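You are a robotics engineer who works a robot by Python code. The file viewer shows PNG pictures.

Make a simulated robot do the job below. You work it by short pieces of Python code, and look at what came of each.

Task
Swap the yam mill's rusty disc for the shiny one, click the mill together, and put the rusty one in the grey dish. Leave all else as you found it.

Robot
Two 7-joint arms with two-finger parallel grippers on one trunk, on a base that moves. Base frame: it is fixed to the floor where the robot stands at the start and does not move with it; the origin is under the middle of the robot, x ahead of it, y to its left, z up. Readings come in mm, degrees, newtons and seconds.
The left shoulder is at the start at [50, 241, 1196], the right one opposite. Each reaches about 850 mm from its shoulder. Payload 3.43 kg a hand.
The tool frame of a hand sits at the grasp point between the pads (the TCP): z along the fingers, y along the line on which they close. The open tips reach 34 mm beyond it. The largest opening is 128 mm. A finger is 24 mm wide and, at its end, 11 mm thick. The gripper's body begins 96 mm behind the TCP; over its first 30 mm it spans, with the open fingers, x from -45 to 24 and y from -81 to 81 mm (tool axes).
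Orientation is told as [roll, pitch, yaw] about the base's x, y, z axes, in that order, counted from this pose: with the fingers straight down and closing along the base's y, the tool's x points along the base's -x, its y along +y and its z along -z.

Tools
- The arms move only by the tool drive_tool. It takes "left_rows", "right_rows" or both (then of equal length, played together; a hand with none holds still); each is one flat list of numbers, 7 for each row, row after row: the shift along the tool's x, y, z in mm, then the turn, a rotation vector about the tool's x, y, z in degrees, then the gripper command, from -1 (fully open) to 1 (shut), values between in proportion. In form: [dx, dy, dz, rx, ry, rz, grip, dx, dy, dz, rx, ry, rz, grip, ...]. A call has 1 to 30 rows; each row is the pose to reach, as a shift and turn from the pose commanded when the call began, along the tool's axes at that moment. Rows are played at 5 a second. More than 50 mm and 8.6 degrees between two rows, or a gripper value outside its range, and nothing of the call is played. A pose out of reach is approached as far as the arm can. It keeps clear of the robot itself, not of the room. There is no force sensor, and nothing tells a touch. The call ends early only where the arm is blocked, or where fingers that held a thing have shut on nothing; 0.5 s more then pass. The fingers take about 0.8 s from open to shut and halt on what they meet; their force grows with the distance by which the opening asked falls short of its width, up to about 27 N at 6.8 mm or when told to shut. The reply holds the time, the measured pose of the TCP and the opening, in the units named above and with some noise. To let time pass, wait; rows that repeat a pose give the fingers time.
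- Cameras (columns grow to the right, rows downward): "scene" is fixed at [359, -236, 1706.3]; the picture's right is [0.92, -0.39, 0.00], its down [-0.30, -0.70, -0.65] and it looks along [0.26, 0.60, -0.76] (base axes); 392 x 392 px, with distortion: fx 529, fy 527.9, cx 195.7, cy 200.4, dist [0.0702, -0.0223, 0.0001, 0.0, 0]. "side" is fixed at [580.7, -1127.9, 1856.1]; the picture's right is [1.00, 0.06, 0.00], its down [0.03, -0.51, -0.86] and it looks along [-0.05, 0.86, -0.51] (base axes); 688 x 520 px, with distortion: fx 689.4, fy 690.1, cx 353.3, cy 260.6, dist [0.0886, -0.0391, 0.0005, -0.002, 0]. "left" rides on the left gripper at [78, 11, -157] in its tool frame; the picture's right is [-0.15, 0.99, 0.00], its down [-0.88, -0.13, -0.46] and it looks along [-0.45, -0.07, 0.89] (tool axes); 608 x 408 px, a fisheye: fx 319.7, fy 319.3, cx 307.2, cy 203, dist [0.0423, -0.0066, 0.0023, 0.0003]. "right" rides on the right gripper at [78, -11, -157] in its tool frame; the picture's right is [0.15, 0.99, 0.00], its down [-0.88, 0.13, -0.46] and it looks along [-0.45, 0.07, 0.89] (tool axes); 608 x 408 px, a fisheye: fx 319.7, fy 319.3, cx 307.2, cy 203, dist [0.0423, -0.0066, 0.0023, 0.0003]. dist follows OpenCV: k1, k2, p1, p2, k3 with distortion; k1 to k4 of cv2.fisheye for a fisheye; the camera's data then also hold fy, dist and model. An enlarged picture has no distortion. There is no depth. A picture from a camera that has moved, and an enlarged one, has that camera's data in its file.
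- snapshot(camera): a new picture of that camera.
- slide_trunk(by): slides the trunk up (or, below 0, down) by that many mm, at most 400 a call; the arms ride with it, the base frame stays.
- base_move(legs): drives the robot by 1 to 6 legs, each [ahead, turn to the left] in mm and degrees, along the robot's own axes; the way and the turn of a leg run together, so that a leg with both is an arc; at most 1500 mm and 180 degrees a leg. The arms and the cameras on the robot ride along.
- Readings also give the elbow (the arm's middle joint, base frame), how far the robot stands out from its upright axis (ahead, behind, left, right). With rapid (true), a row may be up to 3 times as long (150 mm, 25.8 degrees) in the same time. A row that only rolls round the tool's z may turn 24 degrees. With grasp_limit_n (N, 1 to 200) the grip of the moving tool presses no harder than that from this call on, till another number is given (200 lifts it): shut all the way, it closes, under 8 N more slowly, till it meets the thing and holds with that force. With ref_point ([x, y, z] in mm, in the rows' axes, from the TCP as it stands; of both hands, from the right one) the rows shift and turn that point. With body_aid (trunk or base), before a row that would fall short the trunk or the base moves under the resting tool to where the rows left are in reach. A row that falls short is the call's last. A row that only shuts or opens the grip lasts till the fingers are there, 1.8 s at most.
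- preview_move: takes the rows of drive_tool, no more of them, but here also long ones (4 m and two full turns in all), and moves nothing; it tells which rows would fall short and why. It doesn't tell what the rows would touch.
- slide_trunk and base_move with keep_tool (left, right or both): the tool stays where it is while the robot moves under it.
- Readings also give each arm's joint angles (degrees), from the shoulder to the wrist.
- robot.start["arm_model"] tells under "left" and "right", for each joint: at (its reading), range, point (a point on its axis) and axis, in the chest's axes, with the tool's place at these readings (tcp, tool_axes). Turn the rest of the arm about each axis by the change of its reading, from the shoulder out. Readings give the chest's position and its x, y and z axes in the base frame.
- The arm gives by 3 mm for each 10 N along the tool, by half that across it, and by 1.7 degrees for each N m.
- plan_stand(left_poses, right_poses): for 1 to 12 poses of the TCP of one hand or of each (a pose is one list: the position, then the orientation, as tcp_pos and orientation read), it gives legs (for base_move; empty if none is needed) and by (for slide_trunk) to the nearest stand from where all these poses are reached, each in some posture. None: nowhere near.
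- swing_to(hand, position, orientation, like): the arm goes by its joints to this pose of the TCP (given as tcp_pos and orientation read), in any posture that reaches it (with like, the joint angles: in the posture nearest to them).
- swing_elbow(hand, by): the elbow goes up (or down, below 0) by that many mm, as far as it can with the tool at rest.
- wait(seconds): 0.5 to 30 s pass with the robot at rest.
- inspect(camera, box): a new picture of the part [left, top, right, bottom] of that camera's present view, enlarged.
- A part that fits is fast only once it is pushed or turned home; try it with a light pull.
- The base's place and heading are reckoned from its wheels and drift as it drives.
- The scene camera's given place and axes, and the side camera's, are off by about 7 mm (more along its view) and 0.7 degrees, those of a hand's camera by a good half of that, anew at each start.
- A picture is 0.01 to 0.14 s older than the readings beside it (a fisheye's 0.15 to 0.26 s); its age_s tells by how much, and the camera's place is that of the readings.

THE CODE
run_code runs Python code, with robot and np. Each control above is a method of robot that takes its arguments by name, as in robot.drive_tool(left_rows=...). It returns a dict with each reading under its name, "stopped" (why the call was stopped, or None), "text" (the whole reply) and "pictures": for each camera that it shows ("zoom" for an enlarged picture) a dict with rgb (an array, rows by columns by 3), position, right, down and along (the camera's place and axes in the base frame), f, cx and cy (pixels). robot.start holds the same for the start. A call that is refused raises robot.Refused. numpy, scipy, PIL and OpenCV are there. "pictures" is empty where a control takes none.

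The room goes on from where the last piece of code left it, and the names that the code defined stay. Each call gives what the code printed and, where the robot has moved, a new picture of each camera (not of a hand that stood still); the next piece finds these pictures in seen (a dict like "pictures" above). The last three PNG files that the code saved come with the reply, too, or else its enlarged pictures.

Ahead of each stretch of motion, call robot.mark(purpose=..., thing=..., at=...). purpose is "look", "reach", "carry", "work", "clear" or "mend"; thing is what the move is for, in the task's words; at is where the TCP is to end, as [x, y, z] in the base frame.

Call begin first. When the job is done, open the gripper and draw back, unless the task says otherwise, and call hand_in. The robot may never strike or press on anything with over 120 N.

Request:
begin()

```text
The code runs in /workdir/runs/start0.
clock: 0.0
left_tcp_pos: [301.6, 219.9, 1127.5]
left_orientation: [-0.1, 0.0, 0.1]
left_width: 127.8
left_joint angles: [113.1, 57.9, -77.9, 128.2, -59.7, 106.1, -103.9]
left_elbow: [216.0, 491.5, 1269.8]
right_tcp_pos: [481.4, -96.6, 1114.6]
right_orientation: [0.0, 0.0, 0.0]
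right_width: 128.3
right_joint angles: [103.3, 23.2, -80.7, 83.8, -79.0, 105.4, -116.9]
right_elbow: [336.3, -347.4, 1267.8]
trunk travel left (down, up): [-367.0, 34.0]
robot x, y, heading: [-1.4, -3.9, 0.0]
stands out: [528.0, 280.0, 556.0, 411.0]
chest position: [-0.5, 0.0, 1195.1]
chest axes: [[1.0, 0.0, 0.0], [0.0, 1.0, 0.0], [0.0, 0.0, 1.0]]
at 0 s; pictures: scene, right, left, side
```

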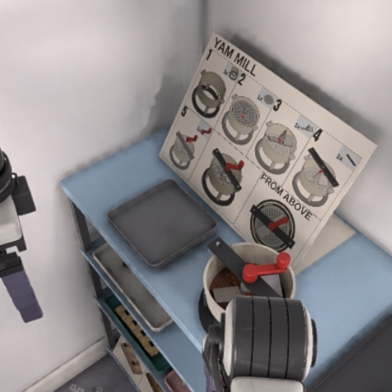

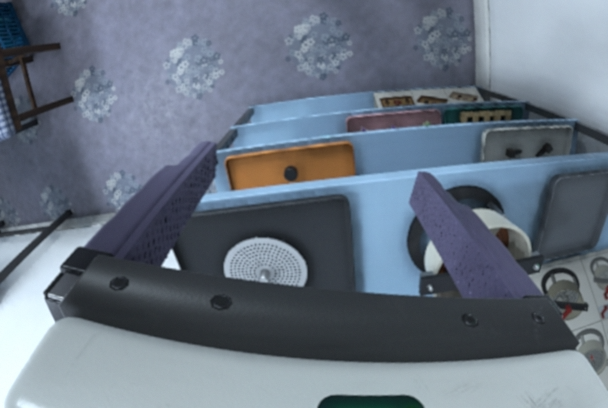

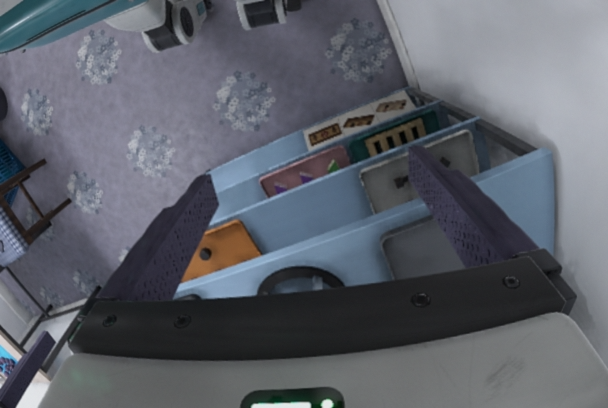

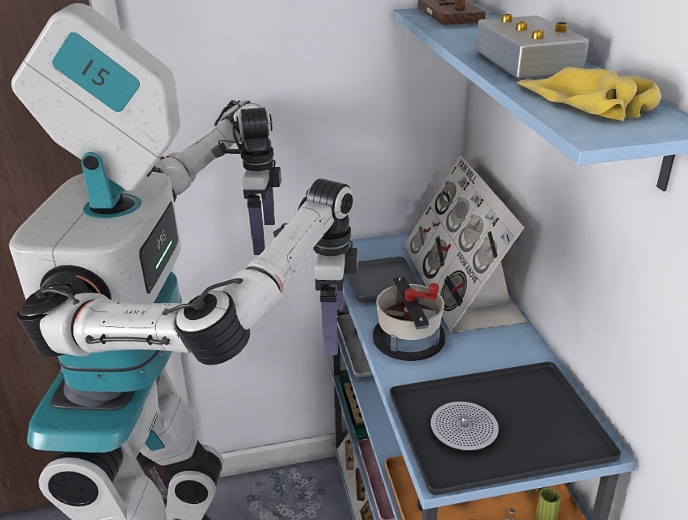

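```python
from PIL import Image
import cv2
def save(p,name): Image.fromarray(p['rgb']).save(name)
print(robot.start.keys())
r=robot.inspect(camera='scene',box=[150,25,385,260]); save(r['pictures']['zoom'],'a.png'); print(r['text']); print({k:v for k,v in r['pictures']['zoom'].items() if k!='rgb'}, r['pictures']['zoom']['rgb'].shape)
r=robot.inspect(camera='scene',box=[190,220,310,340]); save(r['pictures']['zoom'],'b.png')
r=robot.inspect(camera='side',box=[360,265,465,370]); save(r['pictures']['zoom'],'c.png')
```

```text
dict_keys(['stopped', 'text', 'clock', 'left_tcp_pos', 'left_orientation', 'left_width', 'left_joint angles', 'left_elbow', 'right_tcp_pos', 'right_orientation', 'right_width', 'right_joint angles', 'right_elbow', 'trunk travel left (down, up)', 'robot x, y, heading', 'stands out', 'chest position', 'chest axes', 'pictures', 'arm_model'])
1.67 times; it has an f, cx and cy of its own
{'position': array([ 359. , -236. , 1706.3]), 'right': array([ 0.9192, -0.3938,  0.    ]), 'down': array([-0.2978, -0.6952, -0.6542]), 'along': array([ 0.2576,  0.6014, -0.7563]), 'f': 886.0, 'cx': 77.0, 'cy': 292.0, 'age_s': 0.023} (392, 392, 3)
at 0 s; pictures: a.png, b.png, c.png
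```

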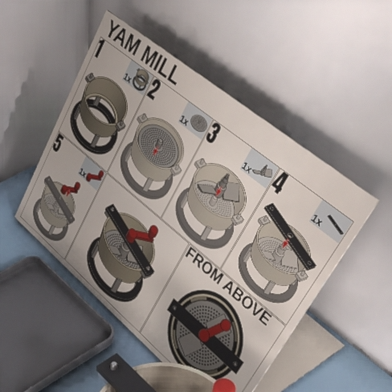

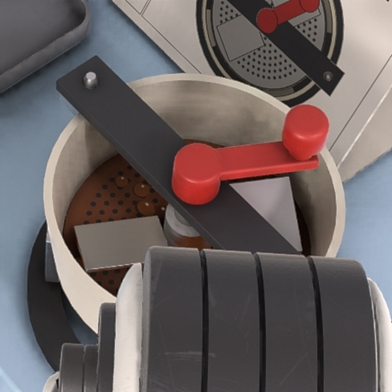

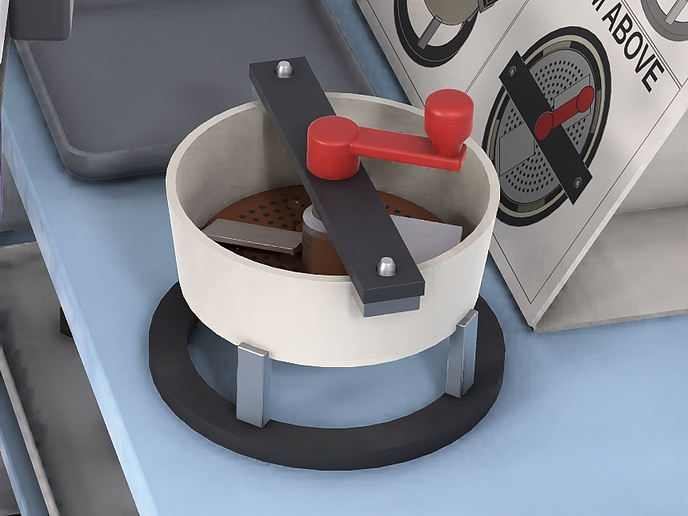

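```python
def zoom(cam,box,name=None,scale=1):
    r=robot.inspect(camera=cam,box=box); p=r['pictures']['zoom']
    if name:
        im=Image.fromarray(p['rgb'])
        if scale!=1: im=im.resize((int(im.width*scale),int(im.height*scale)),Image.LANCZOS)
        im.save(name)
    return p
ims=[zoom('scene',b)['rgb'] for b in ([183,55,248,120],[213,82,283,152],[248,108,320,180],[288,135,365,212],[160,108,225,173],[190,140,260,210])]
Image.fromarray(np.vstack([np.hstack(ims[:2]),np.hstack(ims[2:4])])).resize((1300,1300),Image.LANCZOS).save('a.png')
Image.fromarray(np.hstack(ims[4:])).resize((1400,700),Image.LANCZOS).save('b.png')
zoom('scene',[235,185,310,260],'c.png',2);
```

```text
at 0 s; pictures: a.png, b.png, c.png
```

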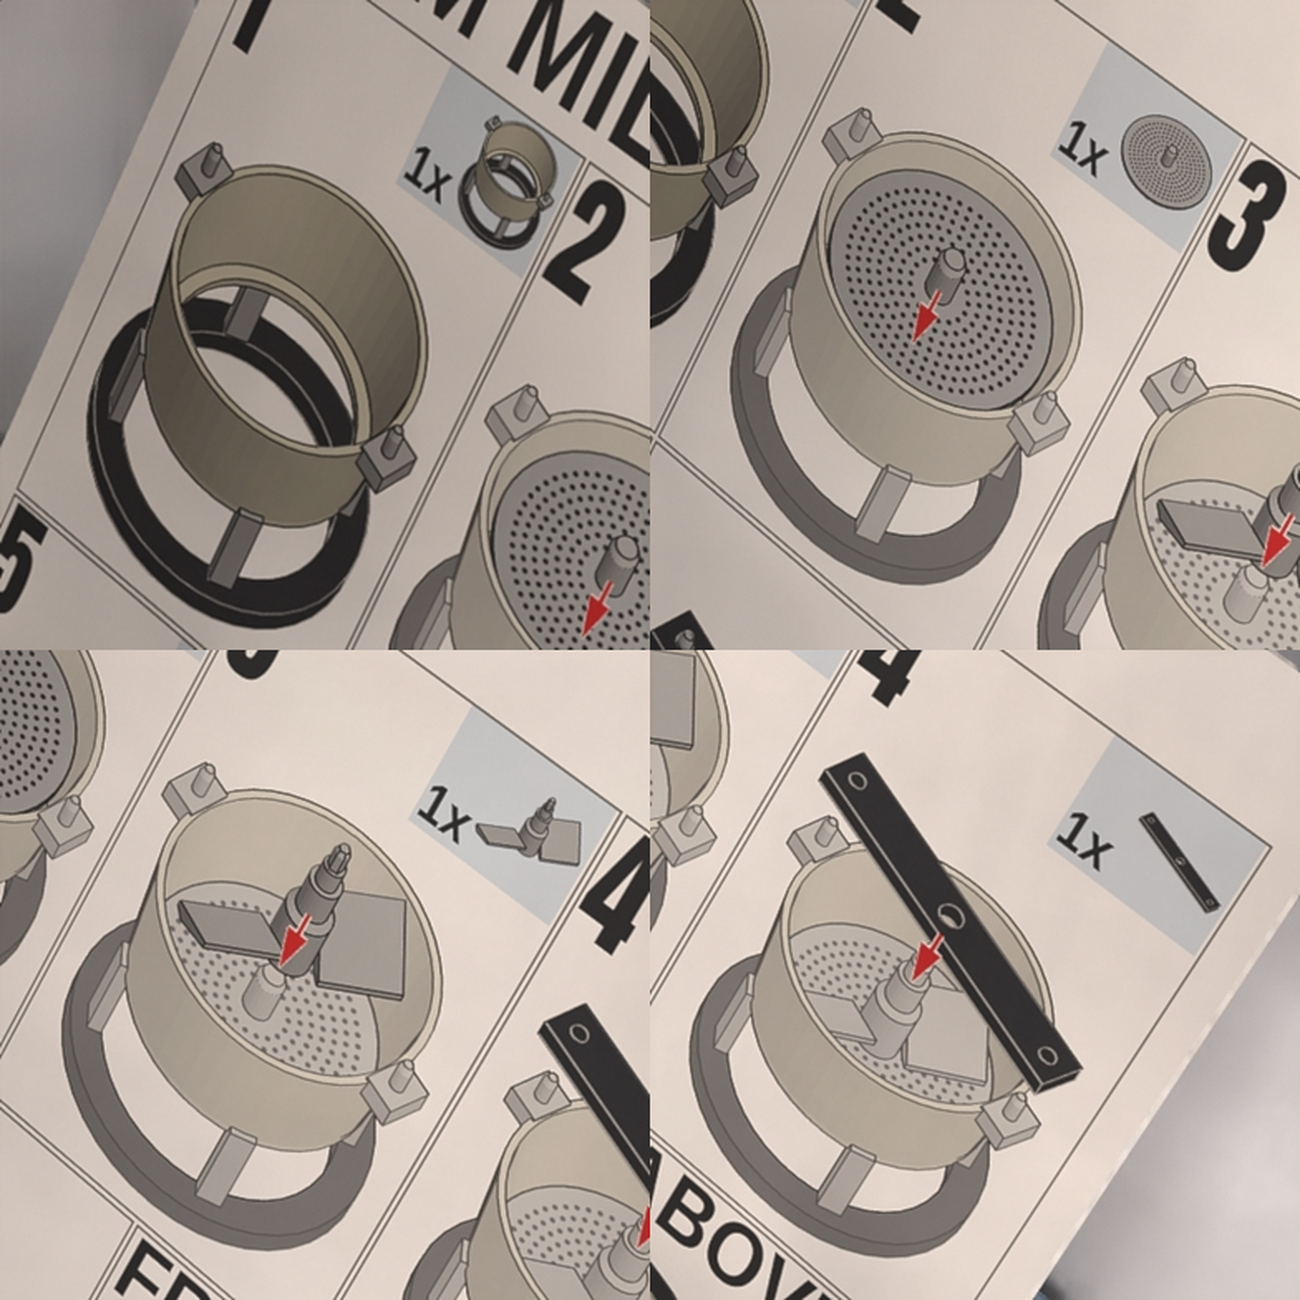

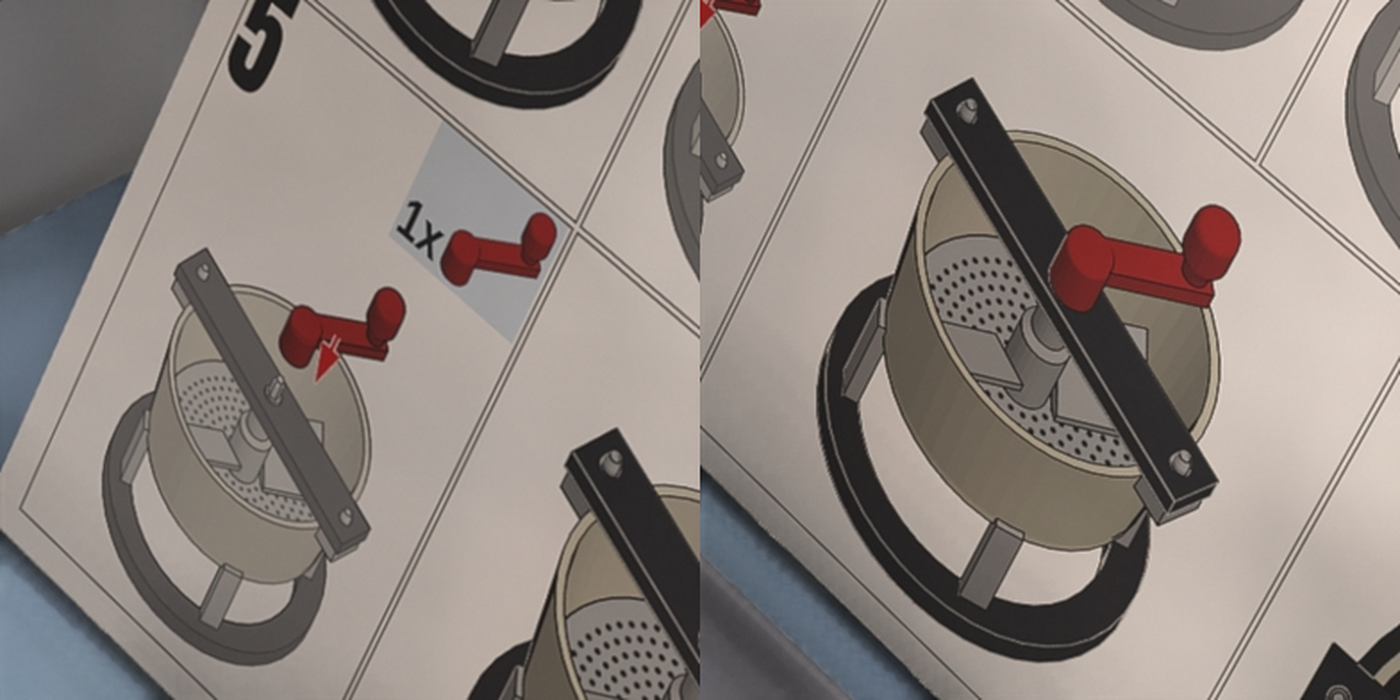

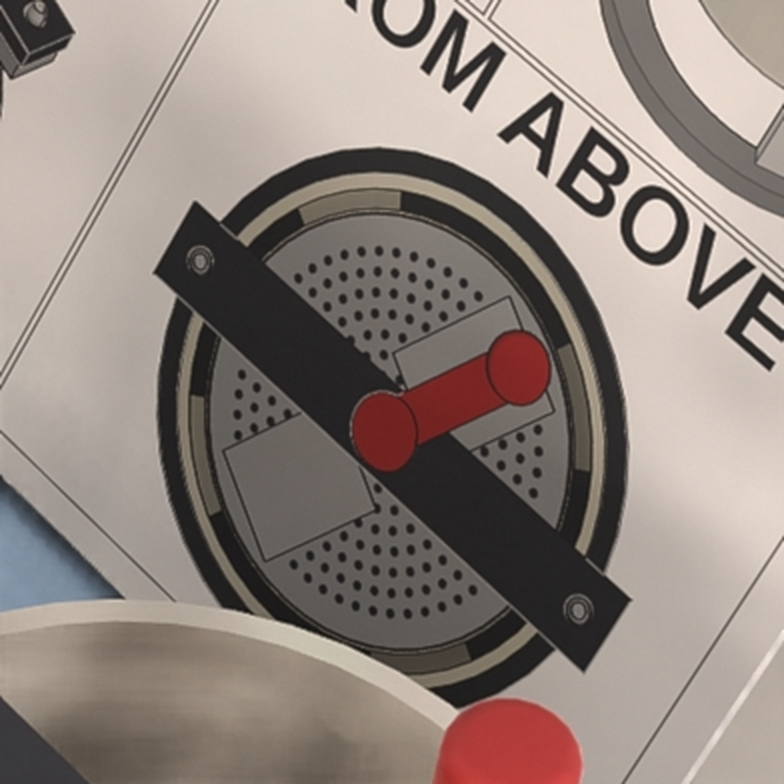

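```python
ims=[zoom('scene',b)['rgb'] for b in ([266,128,296,158],[292,115,318,141],[178,125,208,155],[300,160,330,190])]
Image.fromarray(np.vstack([np.hstack(ims[:2]),np.hstack(ims[2:4])])).resize((1100,1100),Image.LANCZOS).save('a.png')
zoom('side',[410,385,520,468],'b.png',1.5)
zoom('side',[330,230,660,510],'c.png',2);
```

```text
at 0 s; pictures: a.png, b.png, c.png
```

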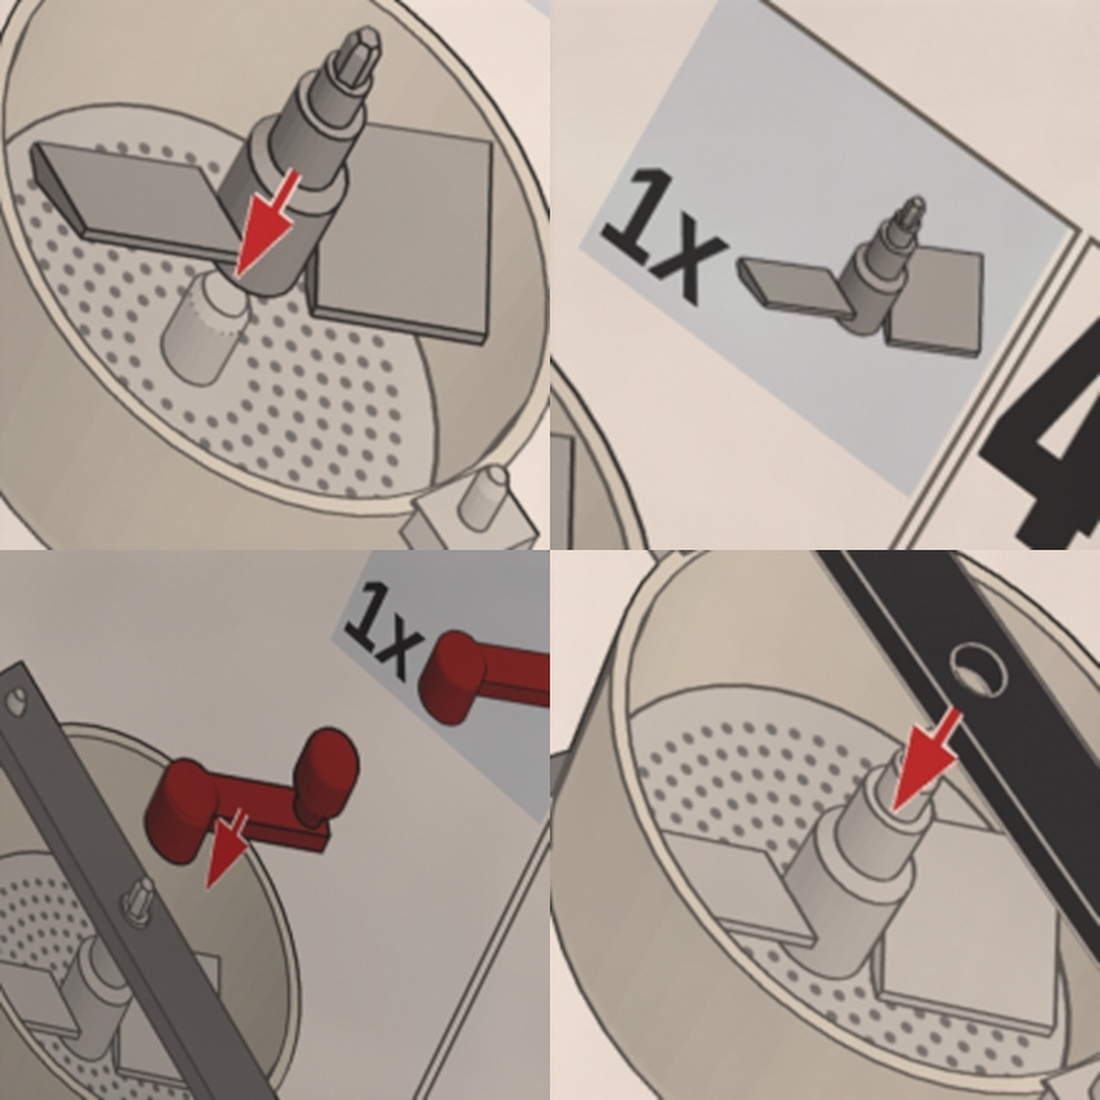

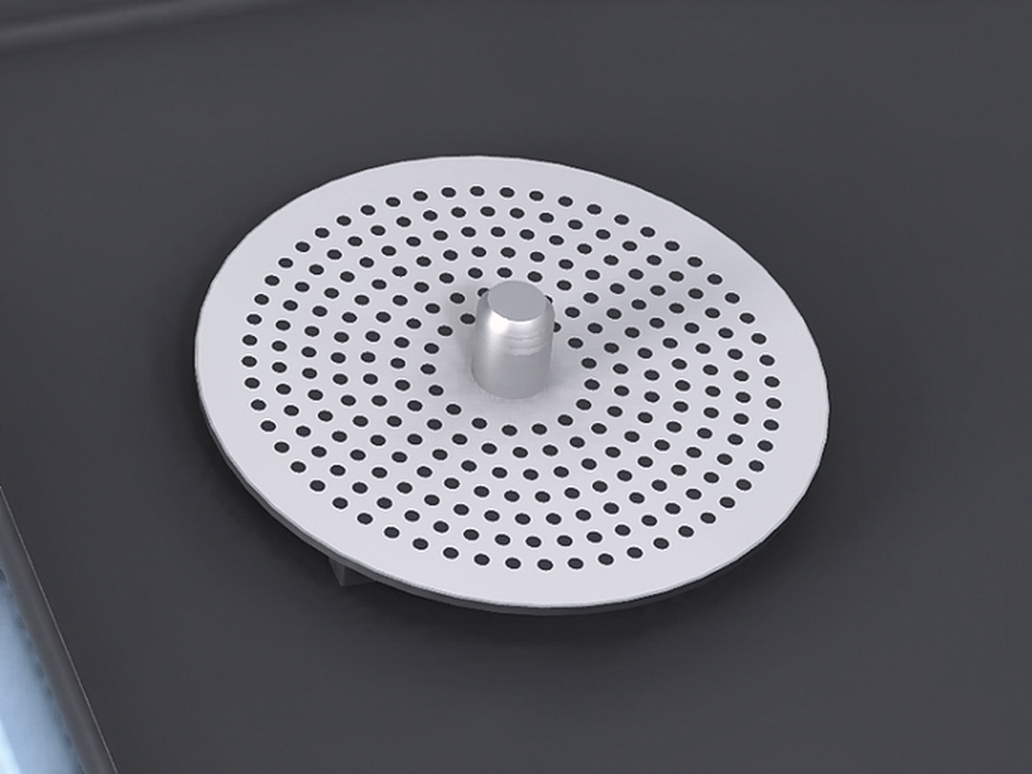

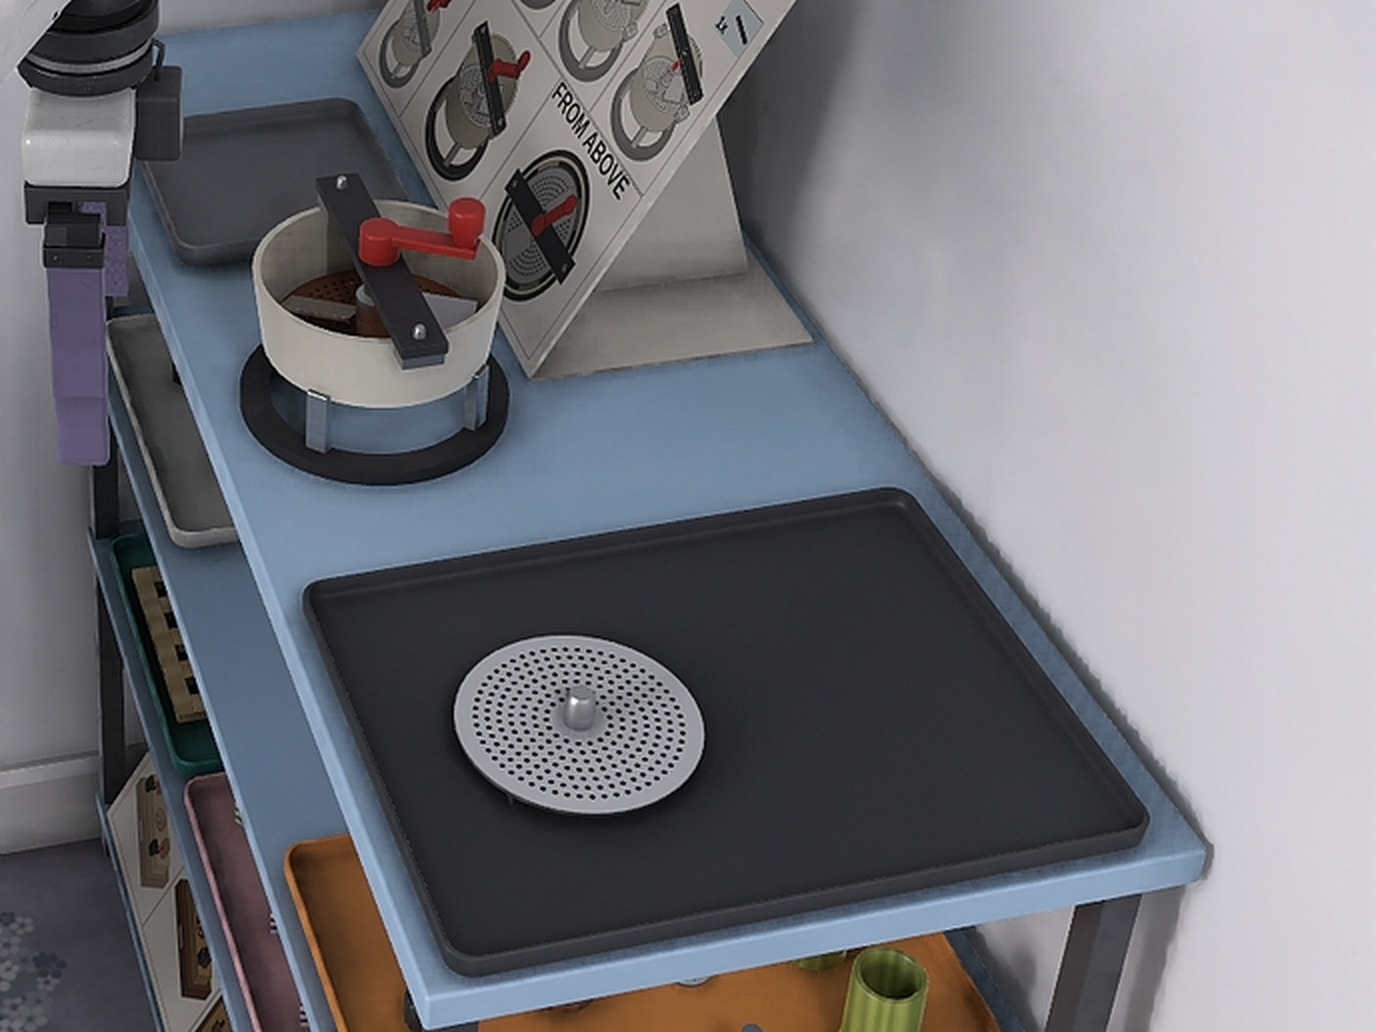

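```python
for k,p in robot.start['pictures'].items(): print(k,{a:b for a,b in p.items() if a!='rgb'})
print(robot.start['arm_model'])
pa=zoom('side',[428,425,468,455],'a.png',1)
pb=zoom('right',[210,220,320,300],'b.png',1.5)
pc=zoom('right',[395,170,560,310],'c.png',1.5)
for p in (pa,pb,pc): print({a:b for a,b in p.items() if a!='rgb'},p['rgb'].shape)
```

```text
scene {'position': array([ 359. , -236. , 1706.3]), 'right': array([ 0.9192, -0.3938,  0.    ]), 'down': array([-0.2978, -0.6952, -0.6542]), 'along': array([ 0.2576,  0.6014, -0.7563]), 'f': 529.0, 'cx': 195.7, 'cy': 200.4, 'fy': 527.9, 'dist': array([ 0.0702, -0.0223,  0.0001,  0.    ,  0.    ]), 'model': 'radial', 'age_s': 0.023}
right {'position': array([ 403.7, -107.9, 1272.3]), 'right': array([-1.448e-01,  9.894e-01,  2.000e-04]), 'down': array([0.88  , 0.1286, 0.4573]), 'along': array([ 0.4525,  0.0663, -0.8893]), 'f': 319.7, 'cx': 307.2, 'cy': 203.0, 'fy': 319.3, 'dist': array([ 0.0423, -0.0066,  0.0023,  0.0003]), 'model': 'fisheye', 'age_s': 0.185}
left {'position': array([ 223.7,  231. , 1283.6]), 'right': array([ 1.449e-01,  9.895e-01, -7.000e-04]), 'down': array([ 0.8805, -0.1287,  0.4561]), 'along': array([ 0.4512, -0.0666, -0.8899]), 'f': 319.7, 'cx': 307.2, 'cy': 203.0, 'fy': 319.3, 'dist': array([ 0.0423, -0.0066,  0.0023,  0.0003]), 'model': 'fisheye', 'age_s': 0.209}
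side {'position': array([  580.7, -1127.9,  1856.1]), 'right': array([0.9984, 0.0565, 0.    ]), 'down': array([ 0.029 , -0.513 , -0.8579]), 'along': array([-0.0485,  0.8565, -0.5139]), 'f': 689.4, 'cx': 353.3, 'cy': 260.6, 'fy': 690.1, 'dist': array([ 0.0886, -0.0391,  0.0005, -0.002 ,  0.    ]), 'model': 'radial', 'age_s': 0.045}
{'left': {'at': [113.11, 57.93, -77.9, 128.2, -59.72, 106.08, -103.89], 'range': [[-66.0, 170.0], [-23.0, 147.0], [-147.0, 147.0], [2.0, 144.0], [-164.0, 164.0], [-115.0, 115.0], [-172.0, 172.0]], 'point': [[50.0, 176.8, 0.0], [50.0, 241.2, 0.0], [95.4, 320.0, 19.4], [215.0, 493.4, 75.0], [253.4, 410.9, 111.4], [300.7, 220.7, 168.1], [300.7, 220.7, 113.1]], 'axis': [[0.0, -1.0, 0.0], [-0.3925, 0.0, 0.9197], [-0.4884, -0.8474, -0.2084], [0.5472, -0.1113, -0.8295], [-0.2322, 0.932, -0.2783], [0.9704, 0.2417, -0.0001], [-0.0002, 0.0013, 1.0]], 'slides': [False, False, False, False, False, False, False], 'tcp': [300.8, 220.4, -67.9], 'tool_axes': [[-1.0, -0.0017, -0.0002], [-0.0017, 1.0, -0.0013], [0.0002, -0.0013, -1.0]]}, 'right': {'at': [103.28, 23.15, -80.73, 83.77, -79.05, 105.44, -116.85], 'range': [[-66.0, 170.0], [-23.0, 147.0], [-147.0, 147.0], [2.0, 144.0], [-164.0, 164.0], [-115.0, 115.0], [-172.0, 172.0]], 'point': [[50.0, -176.7, 0.0], [50.0, -241.1, 0.0], [133.2, -277.7, 19.6], [334.2, -344.9, 70.4], [393.1, -272.2, 99.7], [482.0, -96.8, 154.3], [482.1, -96.8, 99.3]], 'axis': [[0.0, -1.0, 0.0], [0.2298, 0.0, -0.9732], [0.8949, -0.3932, 0.2113], [-0.2884, -0.1481, 0.946], [0.4358, 0.8594, 0.2674], [-0.8919, 0.4523, -0.0003], [0.0008, 0.001, -1.0]], 'slides': [False, False, False, False, False, False, False], 'tcp': [482.2, -96.6, -81.7], 'tool_axes': [[-1.0, 0.0007, -0.0008], [0.0007, 1.0, 0.001], [0.0008, 0.001, -1.0]]}}
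{'position': array([  580.7, -1127.9,  1856.1]), 'right': array([0.9984, 0.0565, 0.    ]), 'down': array([ 0.029 , -0.513 , -0.8579]), 'along': array([-0.0485,  0.8565, -0.5139]), 'f': 10905.4, 'cx': -1145.5, 'cy': -2556.5, 'age_s': 0.045} (516, 688, 3)
{'position': array([ 403.7, -107.9, 1272.3]), 'right': array([-1.448e-01,  9.894e-01,  2.000e-04]), 'down': array([0.88  , 0.1286, 0.4573]), 'along': array([ 0.4525,  0.0663, -0.8893]), 'f': 1675.9, 'cx': 538.9, 'cy': -9.9, 'age_s': 0.185} (608, 608, 3)
{'position': array([ 403.7, -107.9, 1272.3]), 'right': array([-1.448e-01,  9.894e-01,  2.000e-04]), 'down': array([0.88  , 0.1286, 0.4573]), 'along': array([ 0.4525,  0.0663, -0.8893]), 'f': 824.8, 'cx': -232.7, 'cy': 178.4, 'age_s': 0.185} (608, 608, 3)
at 0 s; pictures: a.png, b.png, c.png
```

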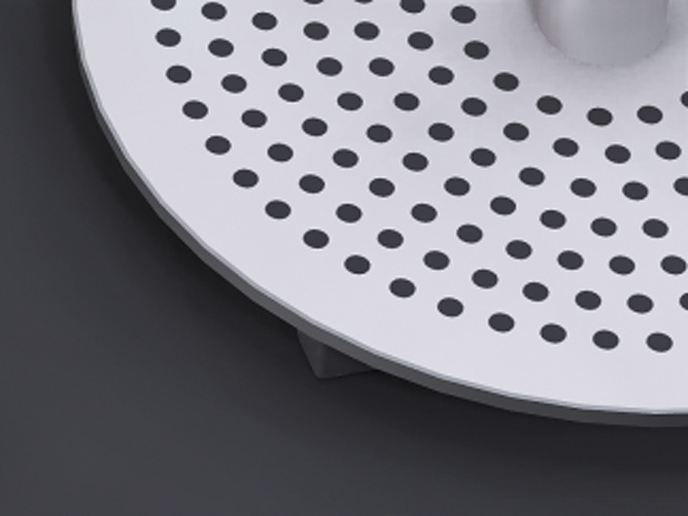

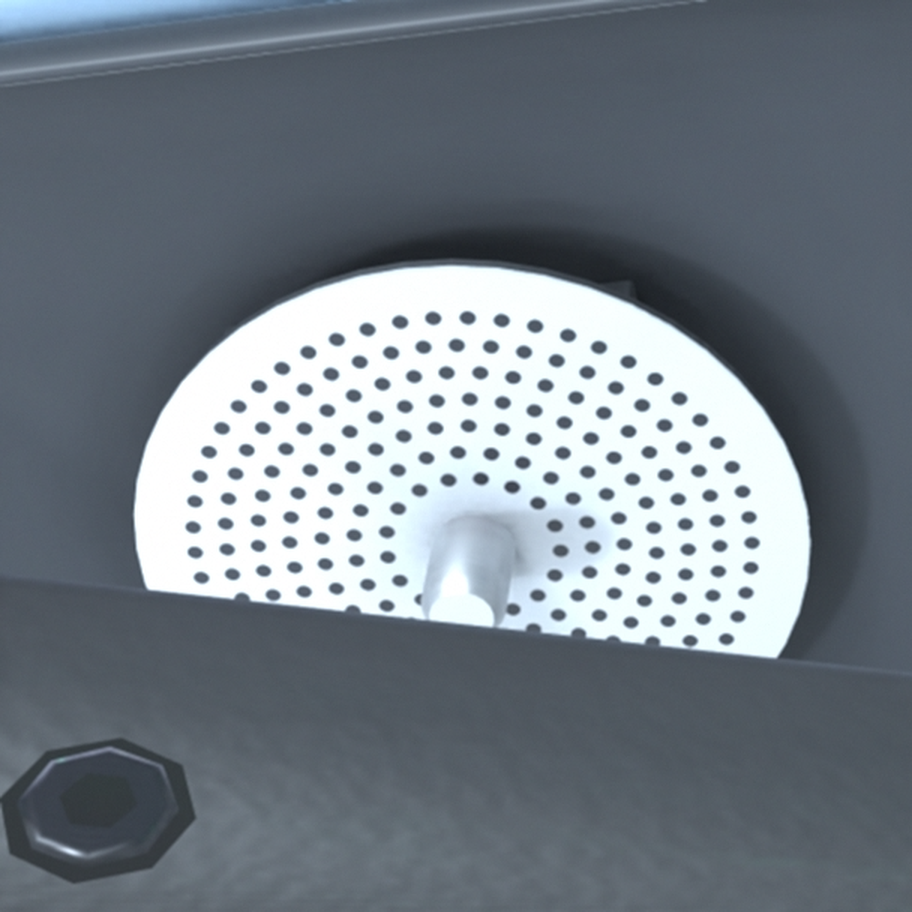

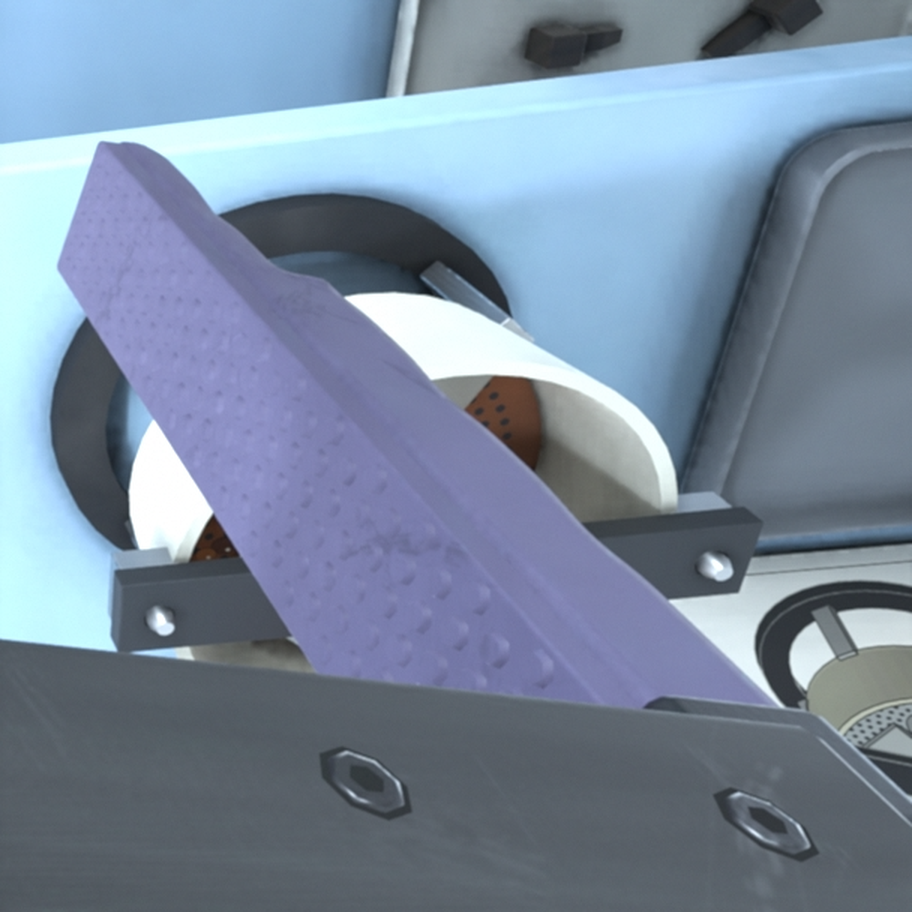

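```python
from scipy.spatial.transform import Rotation as Rot
from scipy.optimize import least_squares
np.set_printoptions(precision=2,suppress=True,linewidth=150)
def camR(p):
    M=np.array([p['right'],p['down'],p['along']]).T
    U,S,V=np.linalg.svd(M); return U@V
def nrm(p,u,v):
    if 'dist' in p and p.get('model'):
        K=np.array([[p['f'],0,p['cx']],[0,p['fy'],p['cy']],[0,0,1.]])
        pt=np.array([[[u,v]]],float)
        q=cv2.fisheye.undistortPoints(pt,K,np.array(p['dist'])) if p['model']=='fisheye' else cv2.undistortPoints(pt,K,np.array(p['dist']))
        x,y=q[0,0]
    else: x,y=(u-p['cx'])/p['f'],(v-p['cy'])/p['f']
    d=np.array([x,y,1.]); return d/np.linalg.norm(d)
def ray(p,u,v): return np.array(p['position'],float), camR(p)@nrm(p,u,v)
def tri(rays):
    A=np.zeros((3,3));b=np.zeros(3)
    for o,d in rays:
        M=np.eye(3)-np.outer(d,d);A+=M;b+=M@o
    X=np.linalg.solve(A,b)
    return X,np.array([np.linalg.norm(np.cross(X-o,d)) for o,d in rays])
def onz(r,z):
    o,d=r; return o+d*(z-o[2])/d[2]
def proj(p,X):
    X=np.atleast_2d(np.array(X,float)); c=(X-p['position'])@camR(p)
    if 'dist' in p and p.get('model'):
        K=np.array([[p['f'],0,p['cx']],[0,p['fy'],p['cy']],[0,0,1.]])
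        if p['model']=='fisheye': q,_=cv2.fisheye.projectPoints(c[None],np.zeros(3),np.zeros(3),K,np.array(p['dist']))
        else: q,_=cv2.projectPoints(c,np.zeros(3),np.zeros(3),K,np.array(p['dist']))
        return q.reshape(-1,2)
    return np.c_[c[:,0]/c[:,2]*p['f']+p['cx'],c[:,1]/c[:,2]*p['f']+p['cy']]
Z0={}
Z0['side']=zoom('side',[375,270,455,330],'a.png',2)
Z0['scene']=zoom('scene',[200,228,300,328],'b.png',3)
Z0['right']=zoom('right',[410,220,555,310],'c.png',2)
for p in Z0.values(): print({a:b for a,b in p.items() if a in('f','cx','cy')},p['rgb'].shape)
```

```text
{'f': 5936.4, 'cx': -186.7, 'cy': -80.5} (516, 688, 3)
{'f': 2078.0, 'cx': -16.7, 'cy': -108.4} (392, 392, 3)
{'f': 925.1, 'cx': -307.3, 'cy': 80.6} (608, 608, 3)
at 0 s; pictures: a.png, b.png, c.png
```

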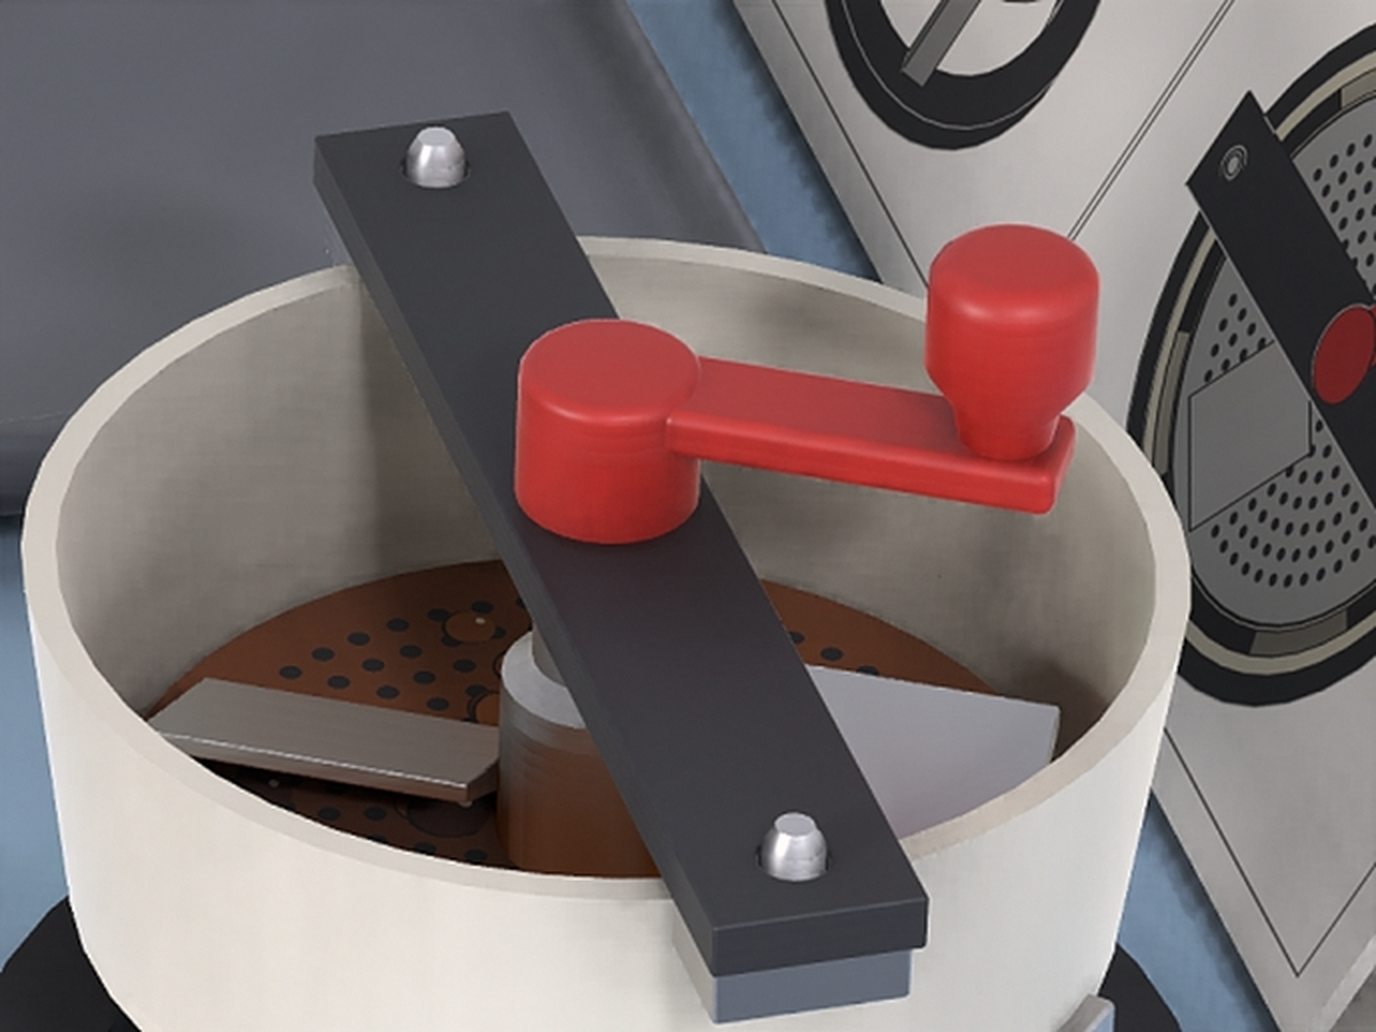

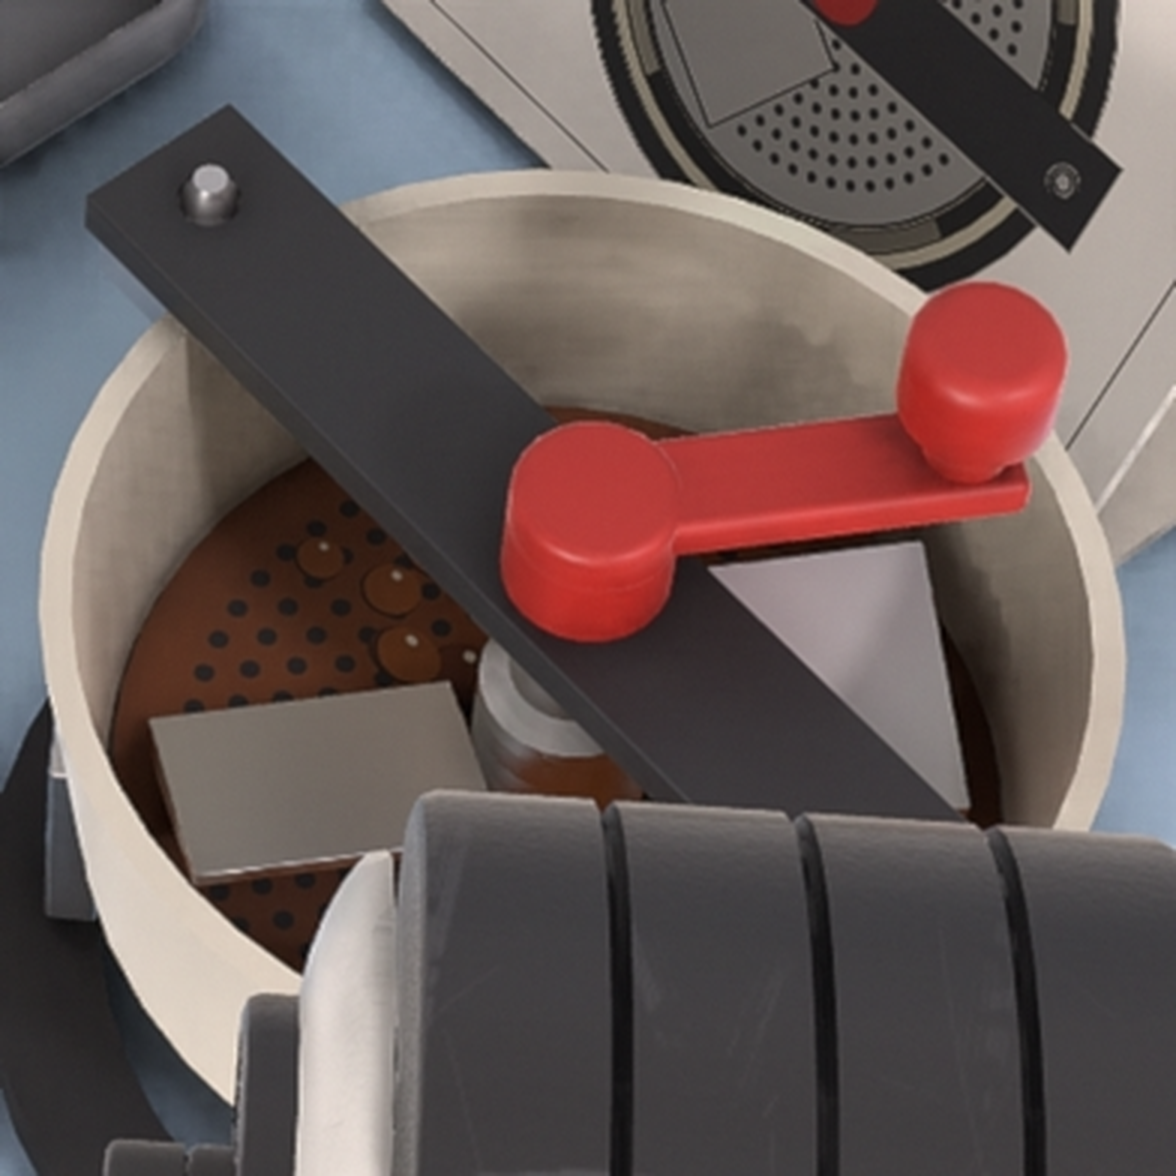

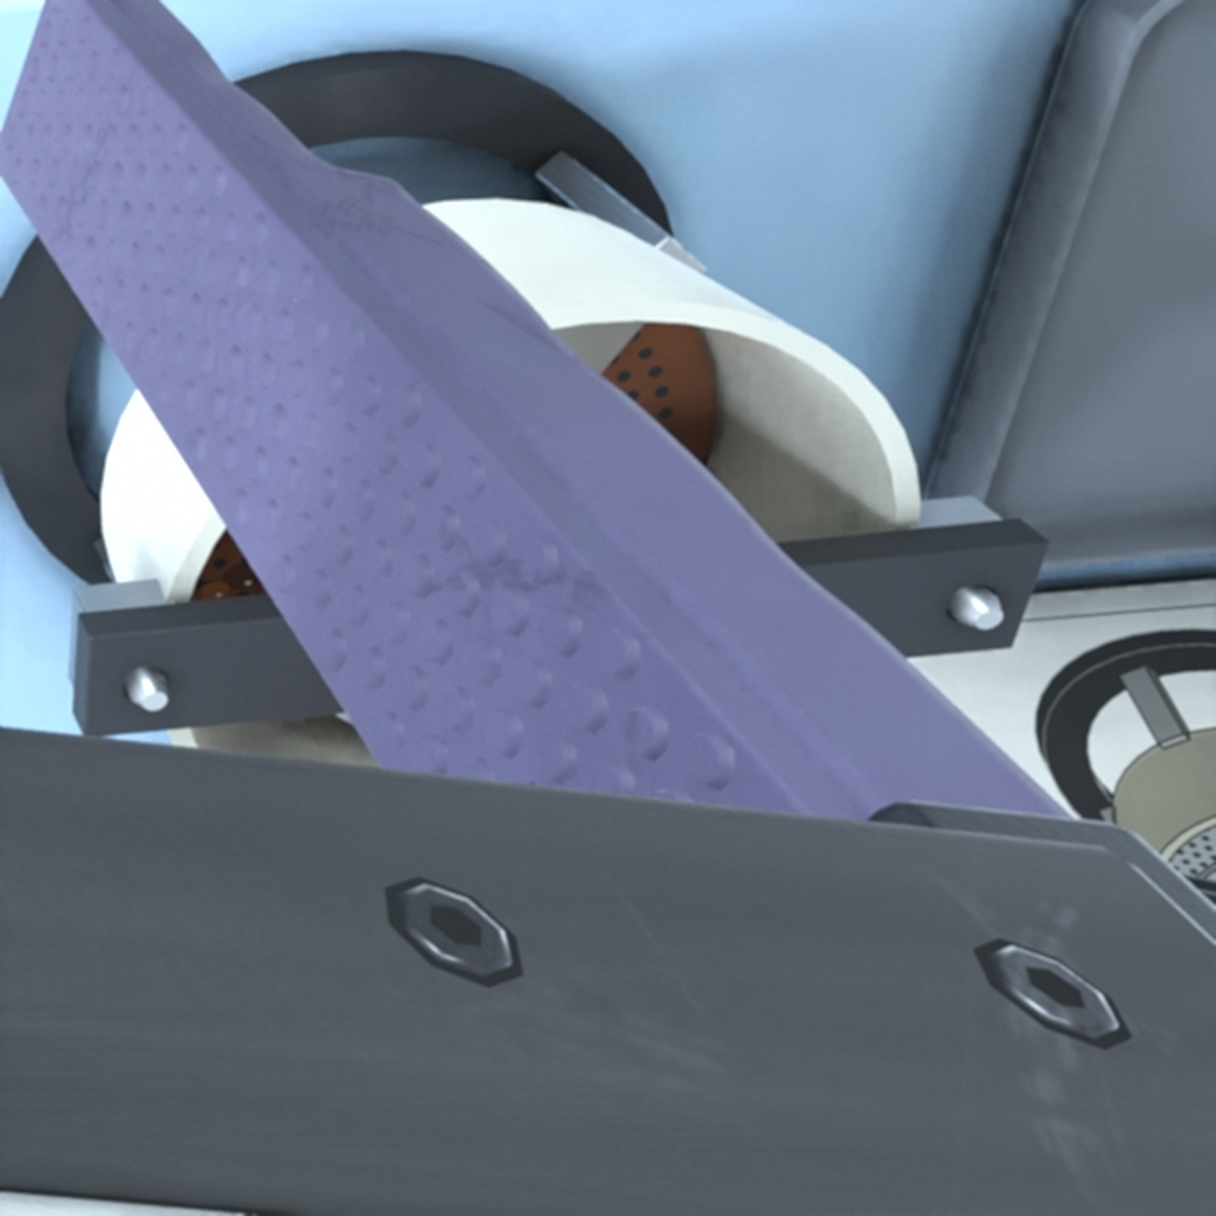

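```python
def rs(p,U,V,s): return ray(p,(U+.5)/s-.5,(V+.5)/s-.5)
S={'side':2,'scene':3,'right':2}
F0={'pinA':{'side':(436,136),'scene':(210,179),'right':(989,616)},
'pinB':{'side':(795,825),'right':(153,698)},
'barA_l':{'side':(315,137),'scene':(87,196),'right':(1047,541)},
'barA_r':{'side':(509,112),'scene':(229,103),'right':(1012,646)},
'barB_l':{'side':(714,930),'right':(91,636)},
'barB_r':{'side':(928,897),'right':(85,735)},
'hub':{'side':(608,370),'scene':(594,490)},
'knob':{'side':(1014,265),'scene':(986,337)}}
for k,f in F0.items():
    print(k,*tri([rs(Z0[c],*uv,S[c]) for c,uv in f.items()]))
Z0['sideF']=zoom('side',[235,180,355,360],'a.png',2)
Z0['sceneF']=zoom('scene',[0,230,100,330],'b.png',2)
Z0['rightF']=zoom('right',[160,100,470,260],'c.png',2)
```

```text
pinA [606.44 241.61 986.07] [8.26 7.15 3.53]
pinB [656.98  93.51 980.51] [3.28 3.28]
barA_l [590.21 248.45 981.43] [7.95 6.78 3.46]
barA_r [616.62 256.58 980.88] [8.31 7.34 3.6 ]
barB_l [646.71  78.28 975.23] [3.08 3.08]
barB_r [673.61  85.91 975.51] [3.33 3.33]
hub [ 628.8   161.01 1002.26] [7.43 7.43]
knob [ 678.85  148.63 1027.43] [8.14 8.14]
at 0 s; pictures: a.png, b.png, c.png
```

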